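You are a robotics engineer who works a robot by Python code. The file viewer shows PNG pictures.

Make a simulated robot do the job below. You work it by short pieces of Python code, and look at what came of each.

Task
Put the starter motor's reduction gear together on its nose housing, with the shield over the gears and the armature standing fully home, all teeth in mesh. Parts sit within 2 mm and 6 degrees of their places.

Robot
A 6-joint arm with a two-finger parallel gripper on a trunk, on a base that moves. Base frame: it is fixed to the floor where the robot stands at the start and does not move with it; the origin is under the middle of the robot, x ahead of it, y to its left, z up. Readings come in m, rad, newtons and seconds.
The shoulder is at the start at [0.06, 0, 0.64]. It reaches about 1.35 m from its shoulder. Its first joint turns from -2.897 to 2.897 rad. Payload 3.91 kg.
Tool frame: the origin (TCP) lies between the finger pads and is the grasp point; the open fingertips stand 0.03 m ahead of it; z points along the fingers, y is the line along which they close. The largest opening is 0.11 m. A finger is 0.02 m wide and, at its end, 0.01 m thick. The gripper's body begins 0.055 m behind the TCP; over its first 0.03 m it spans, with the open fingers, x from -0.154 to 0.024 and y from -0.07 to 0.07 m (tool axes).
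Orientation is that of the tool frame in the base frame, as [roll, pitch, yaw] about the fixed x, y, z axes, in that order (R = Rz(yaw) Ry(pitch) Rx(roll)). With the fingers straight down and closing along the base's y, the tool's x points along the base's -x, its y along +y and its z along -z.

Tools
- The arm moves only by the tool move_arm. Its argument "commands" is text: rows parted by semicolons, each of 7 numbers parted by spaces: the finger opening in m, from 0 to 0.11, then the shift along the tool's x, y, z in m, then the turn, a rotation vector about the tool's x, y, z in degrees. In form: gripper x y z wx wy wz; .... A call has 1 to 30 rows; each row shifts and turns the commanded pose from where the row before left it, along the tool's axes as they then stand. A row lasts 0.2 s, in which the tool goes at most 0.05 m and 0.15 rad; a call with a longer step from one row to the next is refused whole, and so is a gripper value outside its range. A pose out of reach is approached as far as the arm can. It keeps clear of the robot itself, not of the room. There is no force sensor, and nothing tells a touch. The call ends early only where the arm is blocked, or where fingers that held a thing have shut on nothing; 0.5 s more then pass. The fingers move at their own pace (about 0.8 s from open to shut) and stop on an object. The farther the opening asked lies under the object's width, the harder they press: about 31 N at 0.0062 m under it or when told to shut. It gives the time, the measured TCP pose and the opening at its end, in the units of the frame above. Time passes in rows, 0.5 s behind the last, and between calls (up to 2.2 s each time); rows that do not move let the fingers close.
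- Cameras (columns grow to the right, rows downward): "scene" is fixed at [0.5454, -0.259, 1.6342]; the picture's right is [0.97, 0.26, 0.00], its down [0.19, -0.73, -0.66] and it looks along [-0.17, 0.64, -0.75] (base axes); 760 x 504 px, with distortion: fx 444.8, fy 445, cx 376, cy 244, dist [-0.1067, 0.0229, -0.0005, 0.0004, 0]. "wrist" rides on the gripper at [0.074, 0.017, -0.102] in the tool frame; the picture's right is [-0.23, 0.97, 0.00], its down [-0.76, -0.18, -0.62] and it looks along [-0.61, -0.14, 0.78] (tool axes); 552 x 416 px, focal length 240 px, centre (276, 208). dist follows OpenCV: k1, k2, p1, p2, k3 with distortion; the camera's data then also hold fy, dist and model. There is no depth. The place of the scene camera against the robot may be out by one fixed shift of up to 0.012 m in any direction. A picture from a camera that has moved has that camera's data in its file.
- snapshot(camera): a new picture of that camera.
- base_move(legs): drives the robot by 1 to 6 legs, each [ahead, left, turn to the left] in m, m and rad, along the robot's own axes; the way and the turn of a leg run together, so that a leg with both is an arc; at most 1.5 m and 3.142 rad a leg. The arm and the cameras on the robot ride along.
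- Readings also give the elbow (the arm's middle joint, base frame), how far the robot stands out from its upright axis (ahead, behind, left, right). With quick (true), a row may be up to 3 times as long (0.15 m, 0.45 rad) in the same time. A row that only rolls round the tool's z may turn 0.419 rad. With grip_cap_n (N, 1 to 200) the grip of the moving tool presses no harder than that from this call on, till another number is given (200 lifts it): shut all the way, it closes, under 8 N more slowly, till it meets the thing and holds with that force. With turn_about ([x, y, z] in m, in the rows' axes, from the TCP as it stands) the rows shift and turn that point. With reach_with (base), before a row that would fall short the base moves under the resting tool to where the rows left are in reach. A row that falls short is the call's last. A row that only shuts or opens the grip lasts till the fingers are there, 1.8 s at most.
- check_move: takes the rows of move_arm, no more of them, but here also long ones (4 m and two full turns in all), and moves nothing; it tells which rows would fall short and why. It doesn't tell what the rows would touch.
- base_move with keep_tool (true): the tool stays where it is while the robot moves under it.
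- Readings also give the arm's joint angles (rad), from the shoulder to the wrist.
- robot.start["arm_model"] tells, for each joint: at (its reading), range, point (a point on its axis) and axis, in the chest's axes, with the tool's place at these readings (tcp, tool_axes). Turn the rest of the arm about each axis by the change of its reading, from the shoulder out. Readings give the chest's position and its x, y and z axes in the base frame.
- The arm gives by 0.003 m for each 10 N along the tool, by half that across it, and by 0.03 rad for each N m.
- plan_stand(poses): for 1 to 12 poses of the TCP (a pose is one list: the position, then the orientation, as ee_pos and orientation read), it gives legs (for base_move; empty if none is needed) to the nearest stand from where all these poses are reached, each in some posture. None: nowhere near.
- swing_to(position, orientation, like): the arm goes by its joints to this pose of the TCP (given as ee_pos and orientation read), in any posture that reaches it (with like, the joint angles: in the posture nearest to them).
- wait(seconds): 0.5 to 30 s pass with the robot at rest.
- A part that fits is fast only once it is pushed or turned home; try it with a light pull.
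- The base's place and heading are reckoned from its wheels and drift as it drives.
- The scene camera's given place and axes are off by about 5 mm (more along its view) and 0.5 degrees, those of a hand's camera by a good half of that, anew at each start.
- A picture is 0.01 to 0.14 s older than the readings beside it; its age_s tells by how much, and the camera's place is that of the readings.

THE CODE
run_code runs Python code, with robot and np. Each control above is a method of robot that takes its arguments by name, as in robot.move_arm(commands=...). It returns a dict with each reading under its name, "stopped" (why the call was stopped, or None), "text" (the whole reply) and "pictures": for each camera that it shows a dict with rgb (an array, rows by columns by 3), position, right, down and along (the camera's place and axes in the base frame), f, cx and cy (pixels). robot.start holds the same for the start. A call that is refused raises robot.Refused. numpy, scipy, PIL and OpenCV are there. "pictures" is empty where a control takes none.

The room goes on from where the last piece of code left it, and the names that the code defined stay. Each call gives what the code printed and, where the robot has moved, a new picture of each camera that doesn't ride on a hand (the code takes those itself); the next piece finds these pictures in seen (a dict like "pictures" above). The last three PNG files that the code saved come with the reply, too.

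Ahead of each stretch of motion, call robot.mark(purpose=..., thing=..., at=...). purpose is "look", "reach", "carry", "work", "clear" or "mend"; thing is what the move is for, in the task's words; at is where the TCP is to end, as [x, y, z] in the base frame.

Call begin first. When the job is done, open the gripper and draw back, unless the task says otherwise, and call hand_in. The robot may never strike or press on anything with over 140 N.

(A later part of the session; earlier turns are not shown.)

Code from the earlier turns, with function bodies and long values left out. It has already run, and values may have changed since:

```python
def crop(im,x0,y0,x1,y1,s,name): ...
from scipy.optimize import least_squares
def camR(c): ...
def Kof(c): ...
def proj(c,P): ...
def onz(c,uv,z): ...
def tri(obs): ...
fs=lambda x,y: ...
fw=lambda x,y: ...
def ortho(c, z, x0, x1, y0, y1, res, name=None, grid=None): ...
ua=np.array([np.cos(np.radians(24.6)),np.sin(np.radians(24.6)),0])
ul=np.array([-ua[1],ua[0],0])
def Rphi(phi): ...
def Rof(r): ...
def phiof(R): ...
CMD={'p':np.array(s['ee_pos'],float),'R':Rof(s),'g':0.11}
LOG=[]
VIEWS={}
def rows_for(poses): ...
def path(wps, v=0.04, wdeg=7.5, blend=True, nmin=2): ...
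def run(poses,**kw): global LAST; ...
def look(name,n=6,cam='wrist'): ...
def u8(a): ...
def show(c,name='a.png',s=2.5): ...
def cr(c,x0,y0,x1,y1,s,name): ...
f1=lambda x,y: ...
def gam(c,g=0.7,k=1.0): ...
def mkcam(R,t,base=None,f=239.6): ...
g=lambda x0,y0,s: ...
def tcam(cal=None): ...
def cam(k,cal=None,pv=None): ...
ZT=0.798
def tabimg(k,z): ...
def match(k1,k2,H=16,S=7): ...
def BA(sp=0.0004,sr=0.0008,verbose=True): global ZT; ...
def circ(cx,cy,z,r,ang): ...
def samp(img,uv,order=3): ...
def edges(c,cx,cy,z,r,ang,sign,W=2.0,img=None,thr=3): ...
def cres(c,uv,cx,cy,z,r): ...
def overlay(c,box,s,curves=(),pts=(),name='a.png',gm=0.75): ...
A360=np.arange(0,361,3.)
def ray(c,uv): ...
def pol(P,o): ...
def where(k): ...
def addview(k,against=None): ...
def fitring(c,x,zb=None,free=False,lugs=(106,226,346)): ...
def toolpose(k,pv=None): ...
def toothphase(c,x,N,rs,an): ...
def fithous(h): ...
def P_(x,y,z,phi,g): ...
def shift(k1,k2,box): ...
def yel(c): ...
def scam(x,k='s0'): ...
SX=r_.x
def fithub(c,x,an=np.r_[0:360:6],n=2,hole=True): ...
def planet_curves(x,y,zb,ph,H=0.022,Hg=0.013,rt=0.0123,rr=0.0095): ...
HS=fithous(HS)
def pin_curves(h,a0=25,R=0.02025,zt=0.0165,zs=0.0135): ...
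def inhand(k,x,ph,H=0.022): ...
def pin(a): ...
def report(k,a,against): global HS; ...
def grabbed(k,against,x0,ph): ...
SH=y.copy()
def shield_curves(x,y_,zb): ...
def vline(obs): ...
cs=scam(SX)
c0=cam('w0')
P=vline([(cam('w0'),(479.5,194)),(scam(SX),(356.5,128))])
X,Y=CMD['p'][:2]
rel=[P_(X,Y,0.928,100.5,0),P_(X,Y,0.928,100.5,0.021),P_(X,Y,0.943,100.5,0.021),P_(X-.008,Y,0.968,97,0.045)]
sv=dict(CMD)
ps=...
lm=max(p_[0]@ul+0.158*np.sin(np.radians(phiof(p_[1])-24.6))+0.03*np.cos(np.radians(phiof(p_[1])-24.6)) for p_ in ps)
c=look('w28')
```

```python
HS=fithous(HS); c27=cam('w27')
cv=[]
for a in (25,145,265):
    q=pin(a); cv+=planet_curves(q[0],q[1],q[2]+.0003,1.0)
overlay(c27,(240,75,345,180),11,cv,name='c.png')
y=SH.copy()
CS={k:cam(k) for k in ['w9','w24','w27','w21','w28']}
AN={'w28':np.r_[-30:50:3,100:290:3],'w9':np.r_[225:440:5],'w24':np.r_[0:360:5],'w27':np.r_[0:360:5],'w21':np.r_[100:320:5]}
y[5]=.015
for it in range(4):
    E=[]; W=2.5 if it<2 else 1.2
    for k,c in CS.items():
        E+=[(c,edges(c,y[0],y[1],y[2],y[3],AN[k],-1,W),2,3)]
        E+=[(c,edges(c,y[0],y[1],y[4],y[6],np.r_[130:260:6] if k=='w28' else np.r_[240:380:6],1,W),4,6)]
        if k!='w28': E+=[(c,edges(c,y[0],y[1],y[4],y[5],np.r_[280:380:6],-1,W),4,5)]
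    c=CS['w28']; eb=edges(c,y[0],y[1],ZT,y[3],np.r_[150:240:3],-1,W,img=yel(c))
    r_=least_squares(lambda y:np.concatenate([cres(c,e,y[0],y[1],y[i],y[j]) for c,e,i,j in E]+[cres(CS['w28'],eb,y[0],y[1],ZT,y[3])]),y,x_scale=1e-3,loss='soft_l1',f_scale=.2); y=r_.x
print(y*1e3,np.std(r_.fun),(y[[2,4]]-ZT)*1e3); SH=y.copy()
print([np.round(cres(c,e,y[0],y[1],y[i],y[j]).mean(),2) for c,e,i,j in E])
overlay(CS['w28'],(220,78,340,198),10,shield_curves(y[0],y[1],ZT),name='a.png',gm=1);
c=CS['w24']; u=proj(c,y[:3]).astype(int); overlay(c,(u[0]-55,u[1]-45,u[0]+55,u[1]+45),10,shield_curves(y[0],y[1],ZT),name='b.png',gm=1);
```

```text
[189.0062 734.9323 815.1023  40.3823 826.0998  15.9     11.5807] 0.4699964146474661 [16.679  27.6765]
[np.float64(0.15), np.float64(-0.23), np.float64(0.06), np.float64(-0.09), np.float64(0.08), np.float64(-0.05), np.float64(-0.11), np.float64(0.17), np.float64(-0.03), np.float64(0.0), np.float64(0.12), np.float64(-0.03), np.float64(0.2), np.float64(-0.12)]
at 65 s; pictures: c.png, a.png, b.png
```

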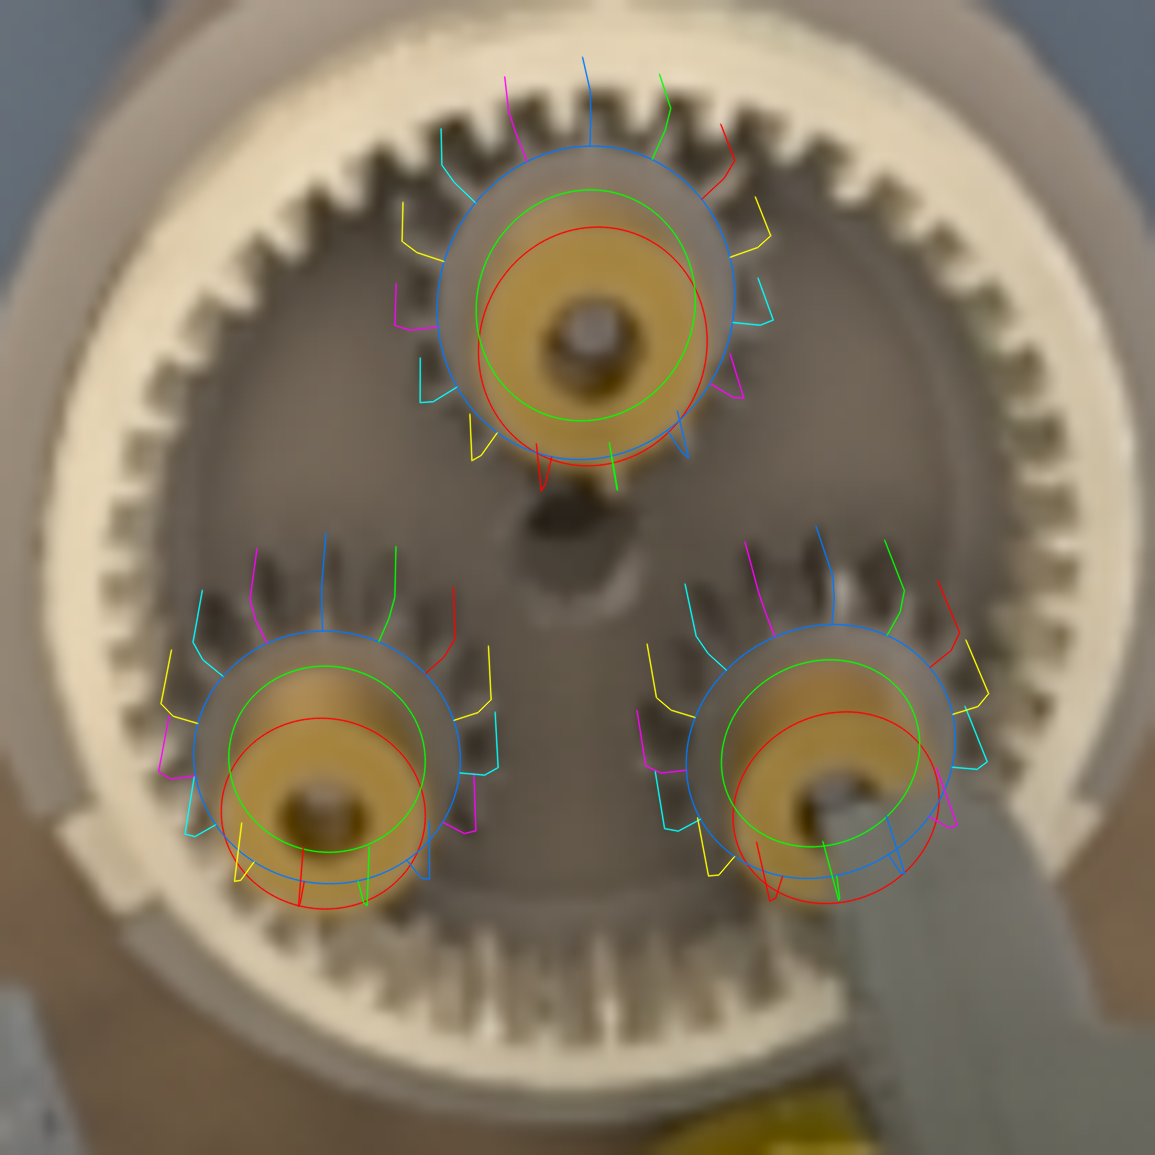

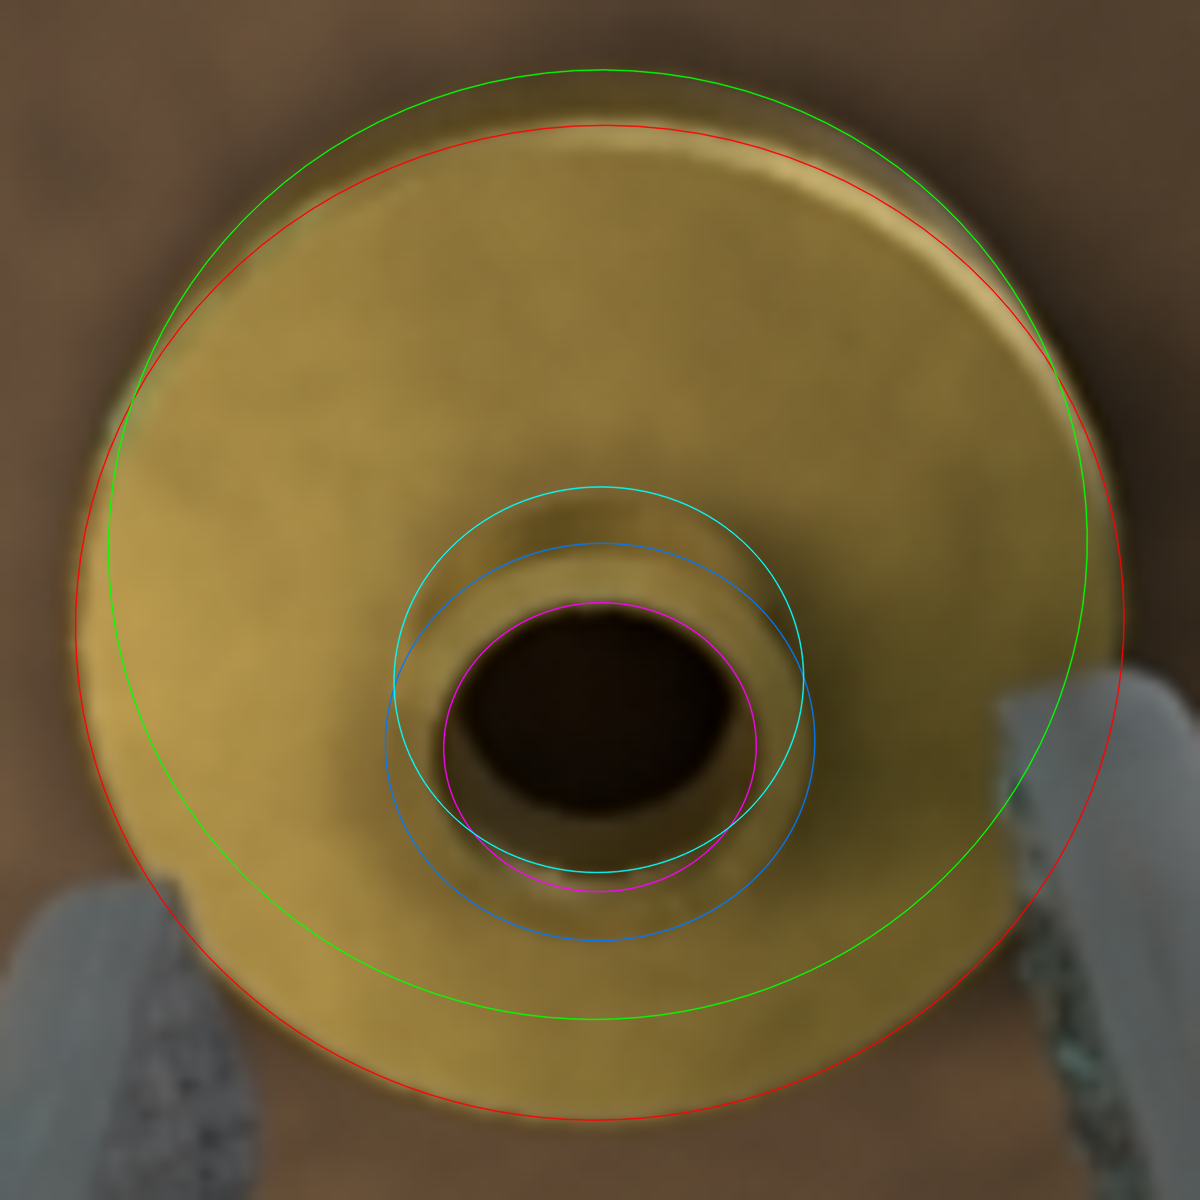

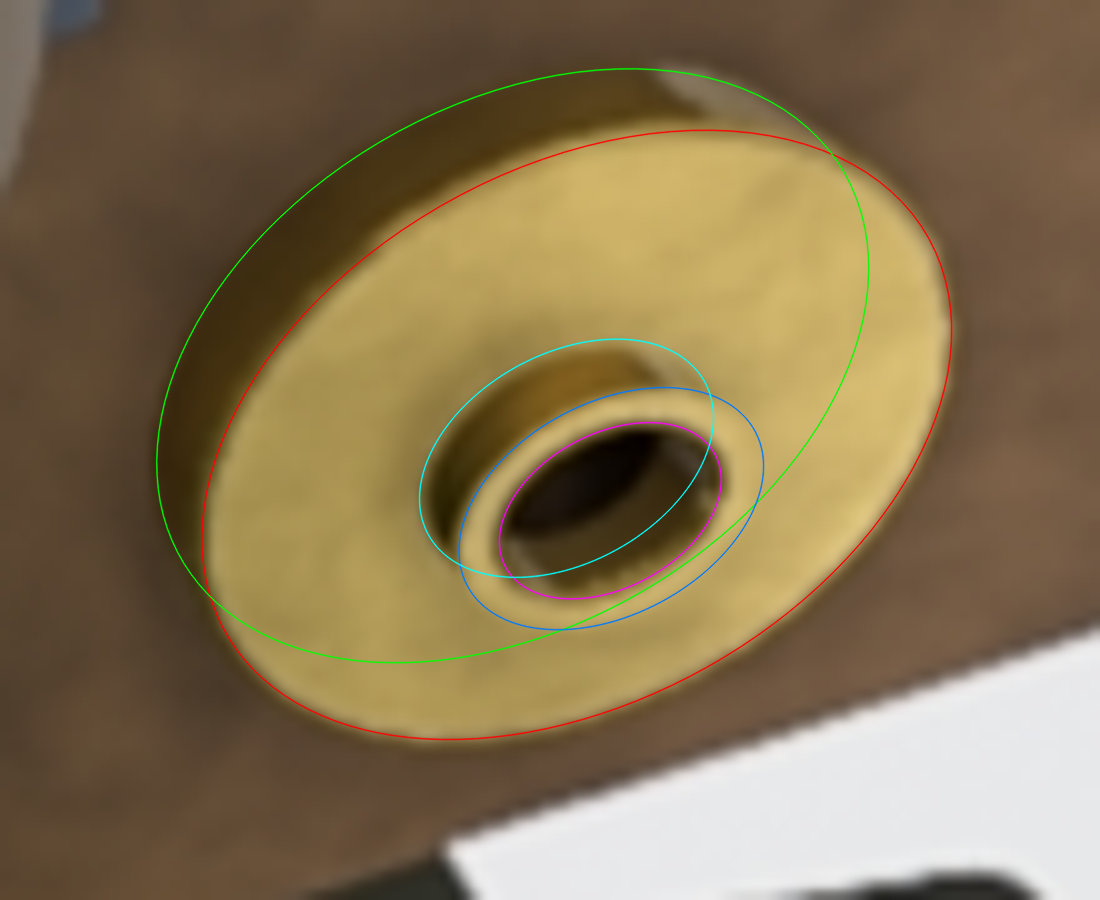

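```python
X,Y=0.1885+0.0021,0.7345+0.0003
ps=[P_(X,Y,0.877,25,0.048),P_(X,Y,0.864,25,0.044),P_(X,Y,0.853,25,0.044),P_(X,Y,0.848,25,0.044),P_(X,Y,0.848,25,0.02)]
r=run(ps,grip_cap_n=20)
look('w29'); addview('w29',['w24','w27','w28']); BA(0.0006,0.001,False); pt,Rt=where('w29')
def fitshield(c,x0,zt,an):
    x0=np.array(x0[:2],float)
    for it in range(4):
        e=edges(c,x0[0],x0[1],zt,SH[3],an,-1,3 if it<2 else 1.2)
        r_=least_squares(lambda x:cres(c,e,x[0],x[1],zt,x[2]),np.r_[x0,SH[3]],x_scale=1e-3,loss='soft_l1',f_scale=.2); x0=r_.x[:2]
    return r_.x,np.std(r_.fun)
print(fitshield(cam('w28'),SH,ZT+.0167,np.r_[5:35:2,115:270:3]))
xs,e=fitshield(cam('w29'),SH,ZT+.0167,np.r_[5:35:2,115:270:3]); print(xs,e)
overlay(cam('w29'),(205,85,355,235),8,shield_curves(xs[0],xs[1],ZT),name='a.png',gm=.9);
```

```text
t 67.5 stopped None pos [0.1888, 0.7352, 0.8483] err mm [-1.8  0.4  0.3] phi 25.36 rot err deg [-0.01 -0.19  0.36] w 0.0305
w29 {'w24': 60, 'w27': 60, 'w28': 60}
dt mm [ 1.3645 -1.3991 -3.0445] [0.2481 0.1643 0.6178] dr deg [0.3625 0.0647 0.1007] [0.0197 0.0214 0.0632] f 239.64076462187452 ZT 0.7985577645719587 0.0006209505892616651
w28 [ 0.007  -0.4717  0.2059] [ 0.0327  0.0347 -0.0264]
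w29 [-1.0242 -0.0806  0.0612] [-0.0281 -0.0136 -0.0022]
w29 TCP [0.1888 0.7352 0.8484] -cmd mm [-1.8   0.36  0.4 ] phi 25.36 tilt deg [-0.05 -0.23 -0.  ] tip [0.1889 0.7351 0.8184]
(array([0.189 , 0.7348, 0.0407]), np.float64(0.23681484731805721))
[0.189  0.7355 0.0408] 0.17330666376816767
at 67 s; pictures: scene, a.png
```

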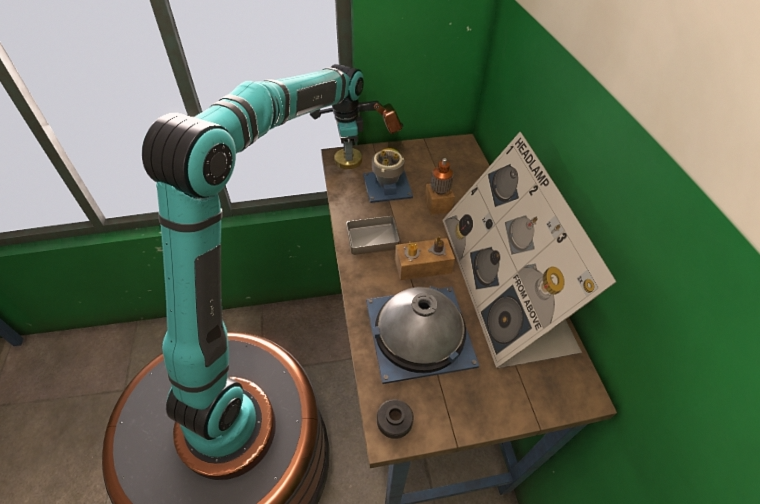

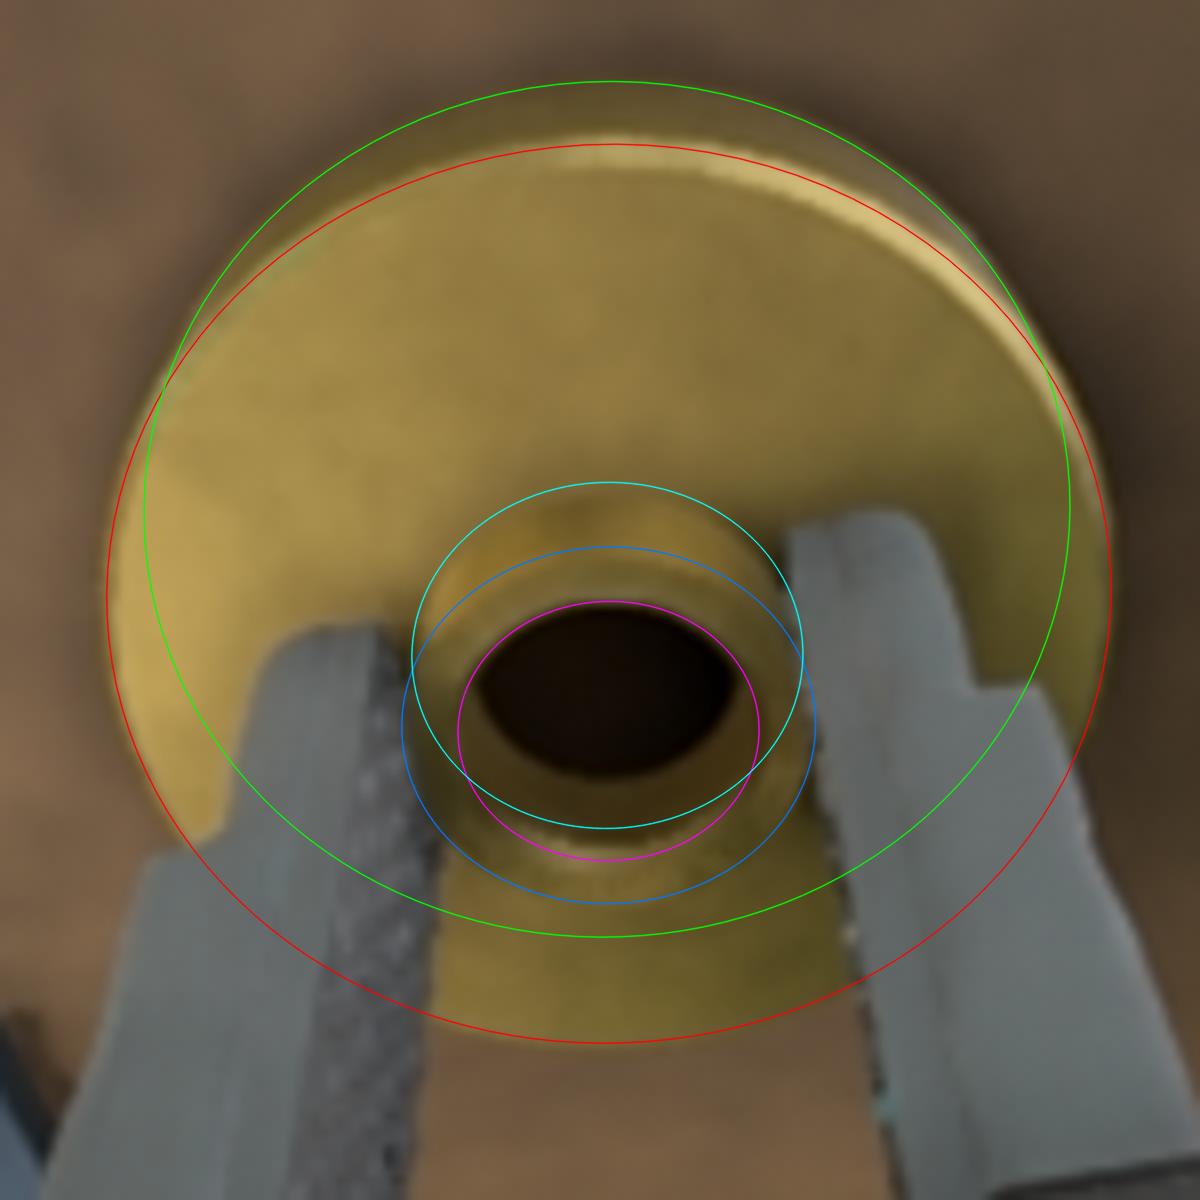

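```python
IS=inhand('w29',xs,0,H=.0167); print(IS)
HS=fithous(HS); print(HS)
def ringtop(c,an):
    x=np.array([HS[0],HS[1],.0368]); z=HS[3]+.0143
    for it in range(3):
        e=edges(c,x[0],x[1],z,x[2],an,-1,1.5)
        x=least_squares(lambda x:np.r_[cres(c,e,x[0],x[1],z,x[2]),(x[2]-.0369)*3e3],x,x_scale=1e-3,loss='soft_l1',f_scale=.2).x
    return x
RC=[ringtop(cam('w27'),np.r_[-15:12:2,38:112:2,162:185:2]),ringtop(cam('w21'),np.r_[-5:12:2,38:132:2,158:190:2]),ringtop(cam('w9'),np.r_[38:132:2,158:235:2])]; print(RC)
TG=(np.mean(RC,0)[:2]+HS[:2])/2; print(TG)
robot.mark(purpose='carry',thing='shield',at=[round(TG[0],4),round(TG[1],4),0.941])
off=Rphi(25)@IS['b']; X,Y=TG[0]-off[0]-0.0003,TG[1]-off[1]-0.0005
x0,y0=CMD['p'][:2]
ps=path([(x0,y0,0.90,25,.02),(0.215,0.718,0.972,25,.02),(0.30,0.67,0.985,25,.02),(X,Y,0.978,25,.02),(X,Y,0.952,25,.02)],v=0.03)
print(len(ps),robot.check_move(commands=rows_for(ps))['text']); print(np.array([p_[0] for p_ in ps]))
r=run(ps)
def rep_sh(k,against):
    global HS
    look(k); addview(k,against); BA(0.0006,0.001,False); pt,Rt=where(k); h0=HS.copy(); HS=fithous(HS); TG[:]+=HS[:2]-h0[:2]
    B=pt+Rt@IS['b']; c=cam(k)
    print('bottom',B,'target-bottom mm',(TG-B[:2])*1e3,'above rim mm',(B[2]-HS[2])*1e3,'seen top',fitshield(c,B,B[2]+.0167,np.r_[5:35:2,115:270:3]),pt+Rt@IS['t'])
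    overlay(c,(195,70,365,240),7,shield_curves(*B)+[circ(HS[0],HS[1],HS[2],.043,A360)],name='a.png',gm=.9); show(gam(c),'b.png')
    return B
B=rep_sh('w30',['w1','w9','w21','w28'])
```

```text
{'b': array([-0.0002,  0.0004,  0.0498]), 't': array([-0.0003,  0.0003,  0.0331]), 'ph': np.float64(-25.357002207540386), 'k': 'w29'}
[0.3295 0.6545 0.8908 0.883  0.0376 0.0433 0.0275]
[array([0.3287, 0.6541, 0.037 ]), array([0.329 , 0.6543, 0.037 ]), array([0.3295, 0.6542, 0.0369])]
[0.3293 0.6544]
12 every row is in reach
[[0.1906 0.7348 0.8579]
 [0.1906 0.7348 0.8791]
 [0.194  0.7325 0.9066]
 [0.2018 0.7271 0.933 ]
 [0.2114 0.7206 0.958 ]
 [0.2281 0.7106 0.9728]
 [0.2518 0.6972 0.9776]
 [0.2762 0.6834 0.9814]
 [0.3005 0.6697 0.9828]
 [0.321  0.658  0.9757]
 [0.329  0.6534 0.9619]
 [0.329  0.6534 0.952 ]]
t 70.6 stopped None pos [0.3277, 0.6541, 0.9526] err mm [-1.26  0.67  0.6 ] phi 25.47 rot err deg [-0.06  0.04  0.47] w 0.0305
w30 {'w1': 60, 'w9': 45, 'w21': 7, 'w28': 60}
dt mm [ 1.3777 -1.4194 -3.0365] [0.2344 0.1646 0.6067] dr deg [0.3616 0.0615 0.1014] [0.0184 0.0194 0.0633] f 239.66588690118633 ZT 0.7985492041326163 0.0006103499031339058
w29 [-1.0097 -0.0404  0.0989] [-0.0232 -0.0065  0.0098]
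w30 [-0.2721 -0.6346  0.0495] [ 0.0202 -0.0332 -0.0567]
w30 TCP [0.3277 0.6538 0.9525] -cmd mm [-1.22  0.37  0.49] phi 25.35 tilt deg [-0.05 -0.03 -0.  ] tip [0.3278 0.6538 0.9225]
bottom [0.3278 0.6542 0.9026] target-bottom mm [1.5064 0.2177] above rim mm 11.807211796022287 seen top (array([0.3279, 0.6542, 0.0408]), np.float64(0.1684620911589974)) [0.3279 0.6542 0.9193]
at 71 s; pictures: scene, a.png, b.png
```

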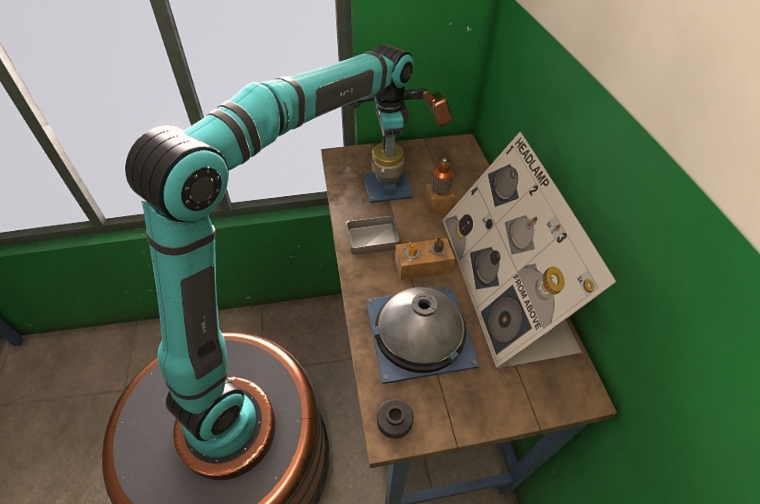

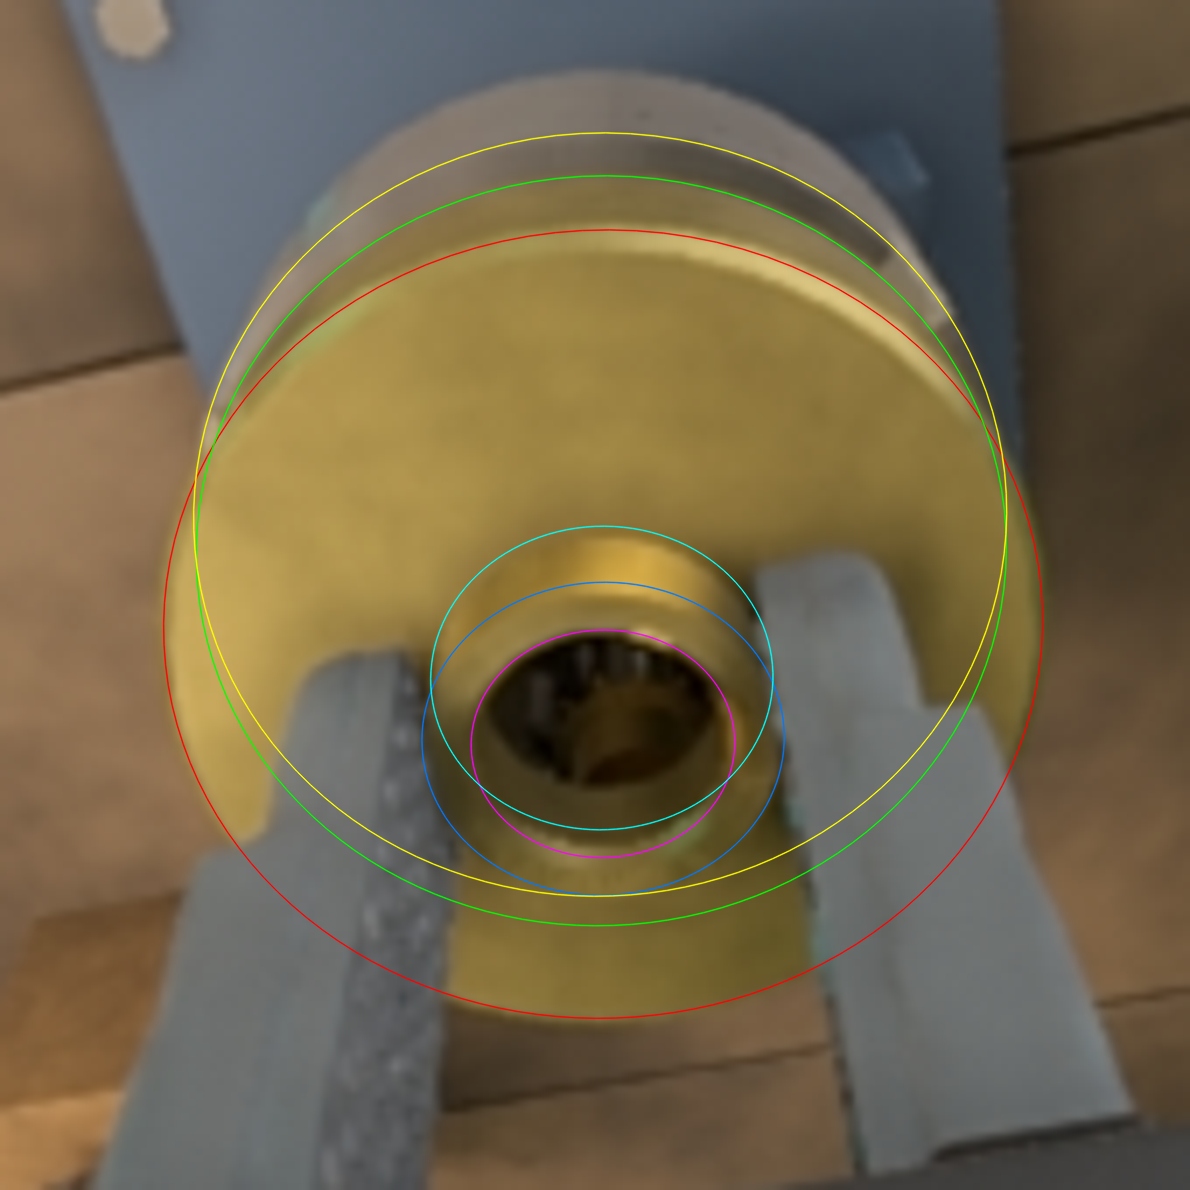

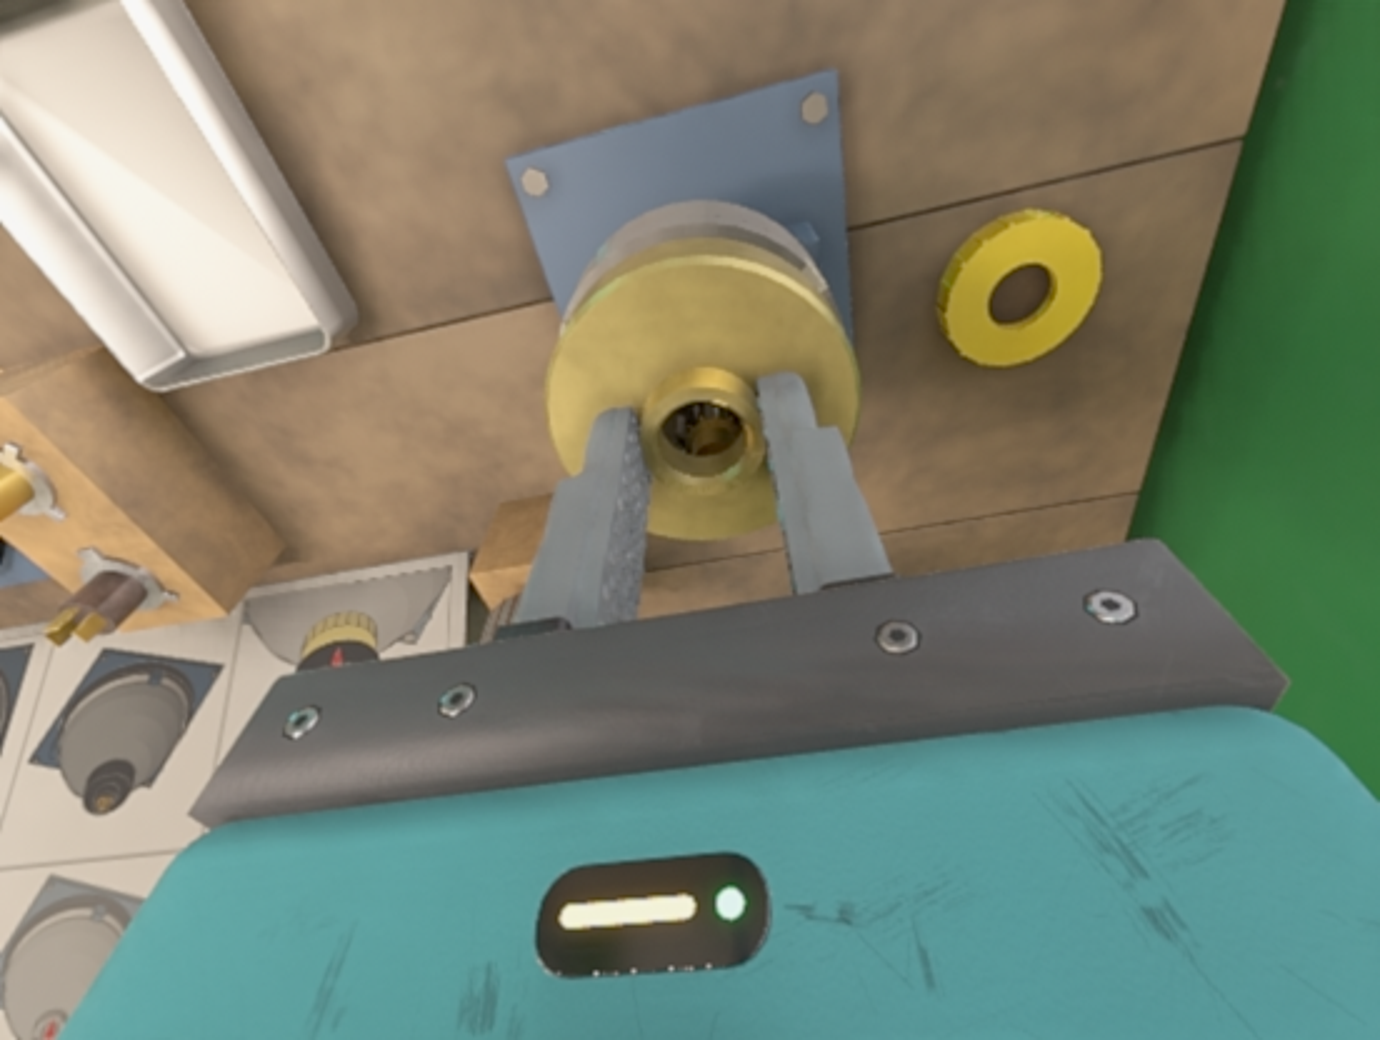

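```python
X,Y=CMD['p'][0]+0.0015,CMD['p'][1]+0.0002
r=run([P_(X,Y,z,25,.02) for z in (0.950,0.947,0.944,0.941,0.938)])
B=rep_sh('w31',['w1','w30']); look('s31',cam='scene'); cr(gam(VIEWS['s31']),355,130,425,205,14,'c.png')
```

```text
t 71.8 stopped None pos [0.3304, 0.6528, 0.9418] err mm [-0.06 -0.83  3.8 ] phi 25.47 rot err deg [-0.06  0.04  0.47] w 0.0305
w31 {'w1': 60, 'w30': 60}
dt mm [ 1.4414 -1.4322 -3.1141] [0.2293 0.1666 0.6047] dr deg [0.3581 0.06   0.1008] [0.0182 0.0191 0.0634] f 239.67331970984515 ZT 0.7986442311560512 0.0006076662156850563
w30 [-0.1671 -0.486   0.1109] [-0.0216 -0.0269 -0.0644]
w31 [-1.3152 -0.4612 -0.1002] [ 0.0924  0.0147 -0.0316]
w31 TCP [0.3298 0.6532 0.9413] -cmd mm [-0.63 -0.44  3.26] phi 25.39 tilt deg [ 0.03 -0.02  0.  ] tip [0.3298 0.6532 0.9113]
bottom [0.3299 0.6536 0.8914] target-bottom mm [-0.504   0.7223] above rim mm 0.5458617748942407 seen top (array([0.33  , 0.6536, 0.0408]), np.float64(0.1759843539268861)) [0.33   0.6536 0.9081]
at 72 s; pictures: scene, a.png, b.png, c.png
```

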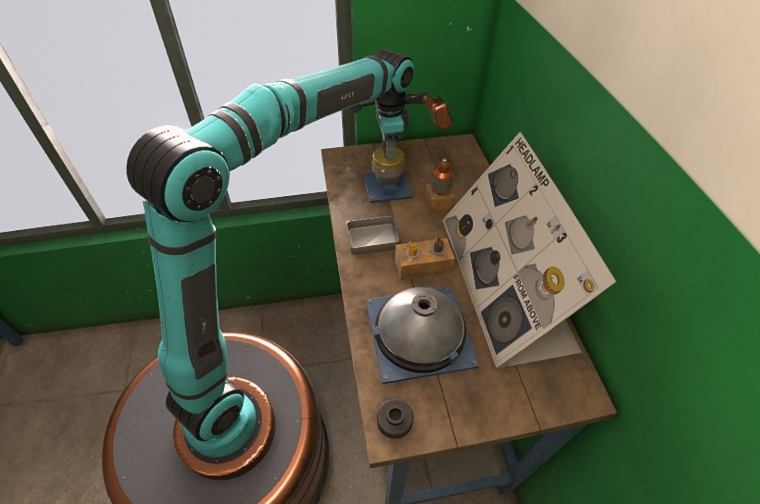

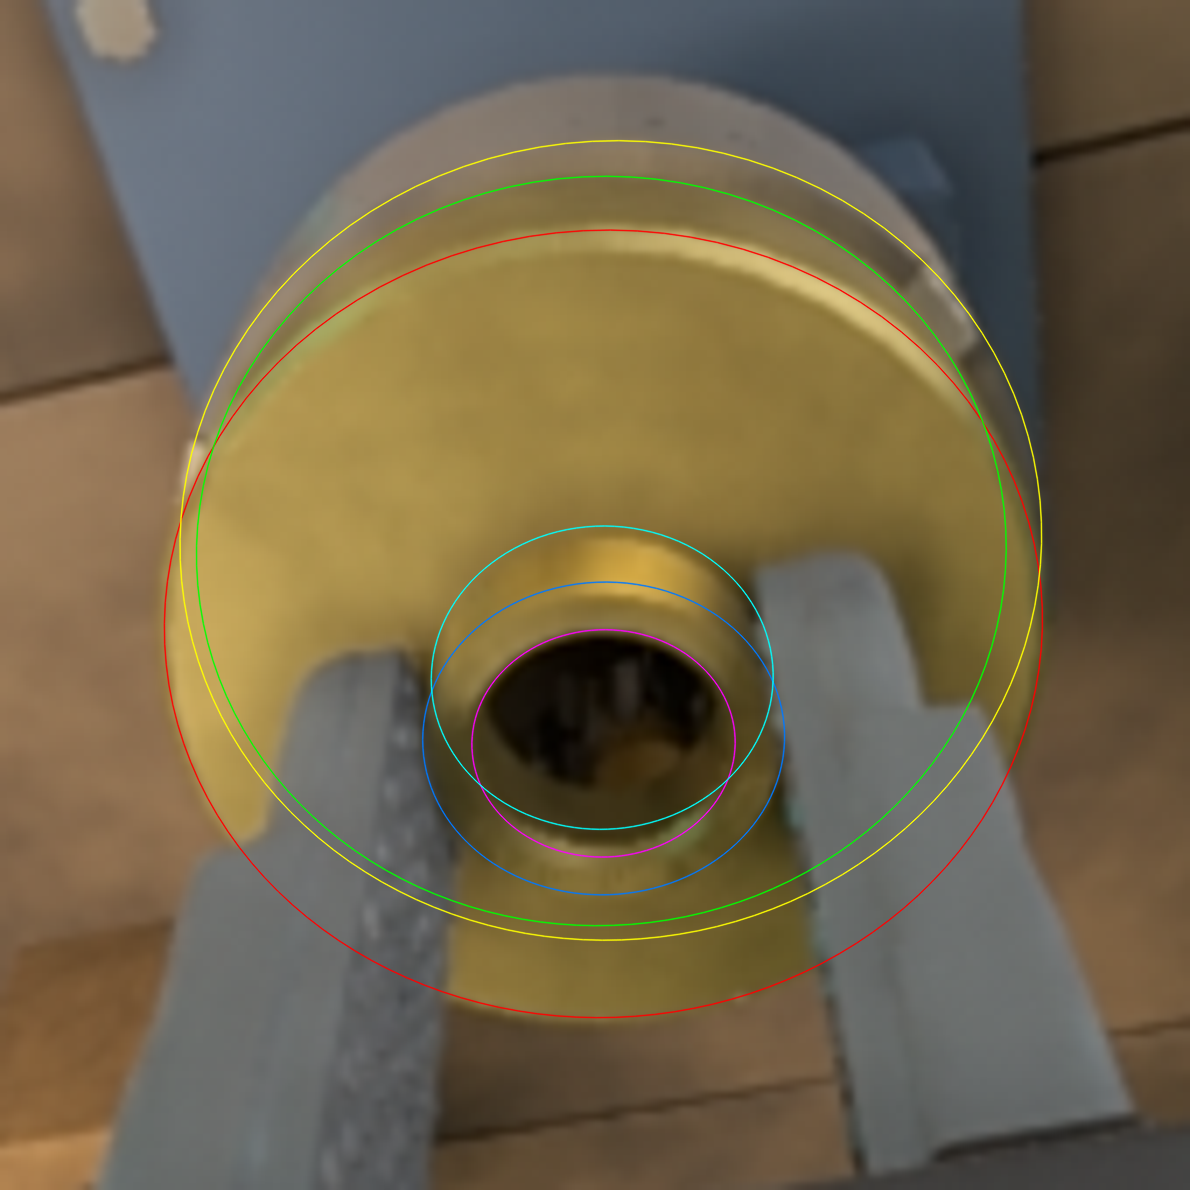

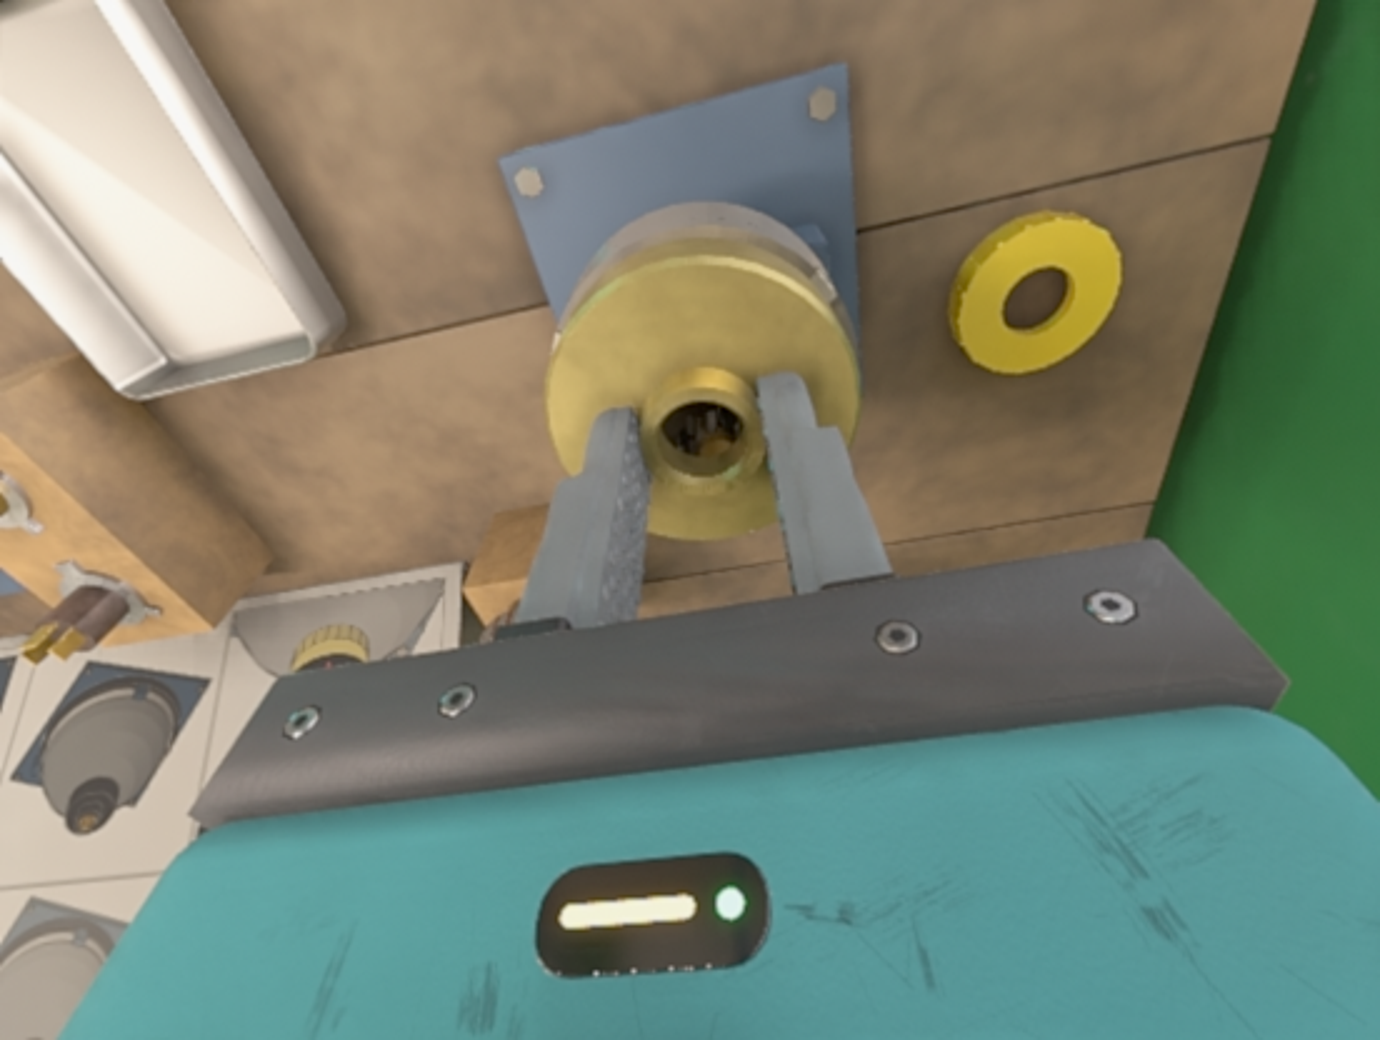

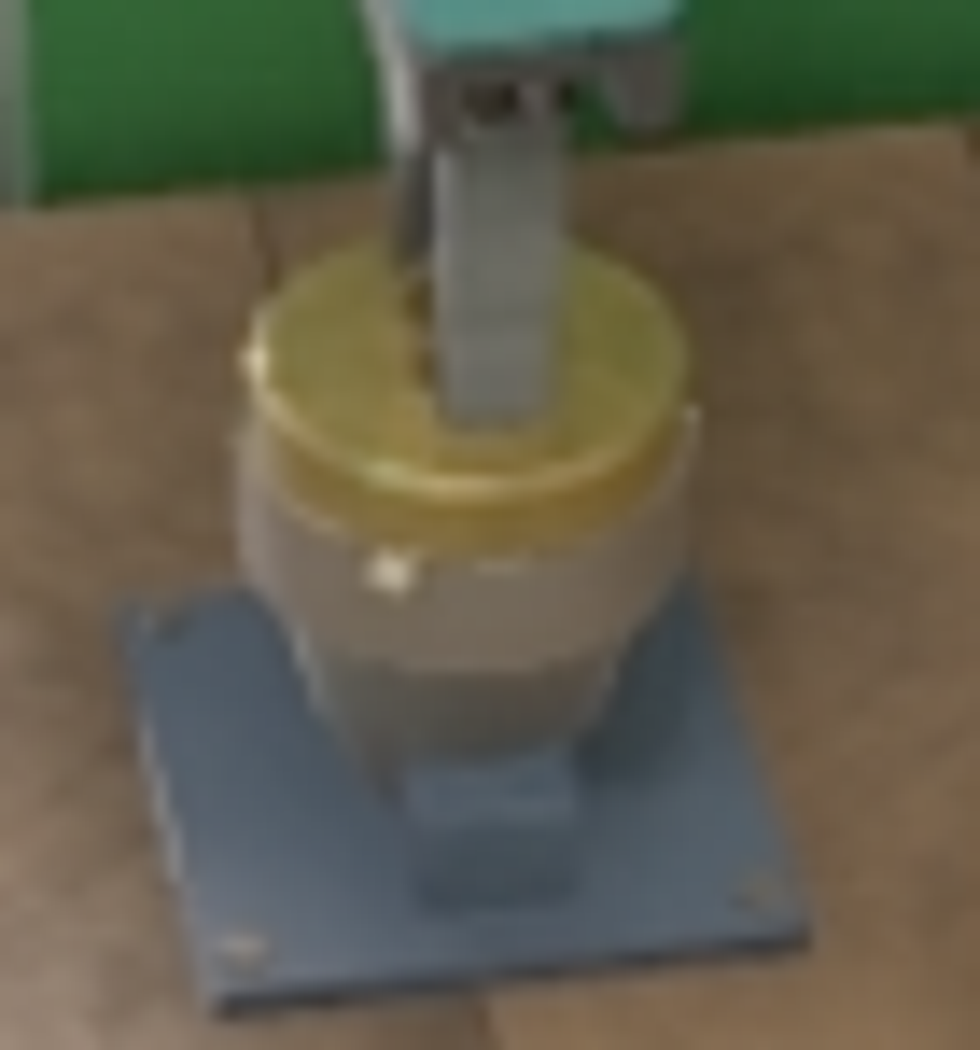

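```python
AR=dict(x=0.4812,y=0.6145,prof=[(0.0265,0.853),(0.0265,0.903),(0.0135,0.914),(0.0135,0.936),(0.005,0.936),(0.005,0.951)])
def arm_curves(x,y,dz=0): return [circ(x,y,z+dz,r,A360) for r,z in AR['prof']]
overlay(cam('w27'),(0,0,200,180),6,arm_curves(AR['x'],AR['y']),name='a.png'); overlay(cam('w24'),(0,0,200,160),6,arm_curves(AR['x'],AR['y']),name='b.png')
overlay(scam(SX,'s31'),(415,148,470,215),16,arm_curves(AR['x'],AR['y']),name='c.png');
```

```text
at 72 s; pictures: a.png, b.png, c.png
```

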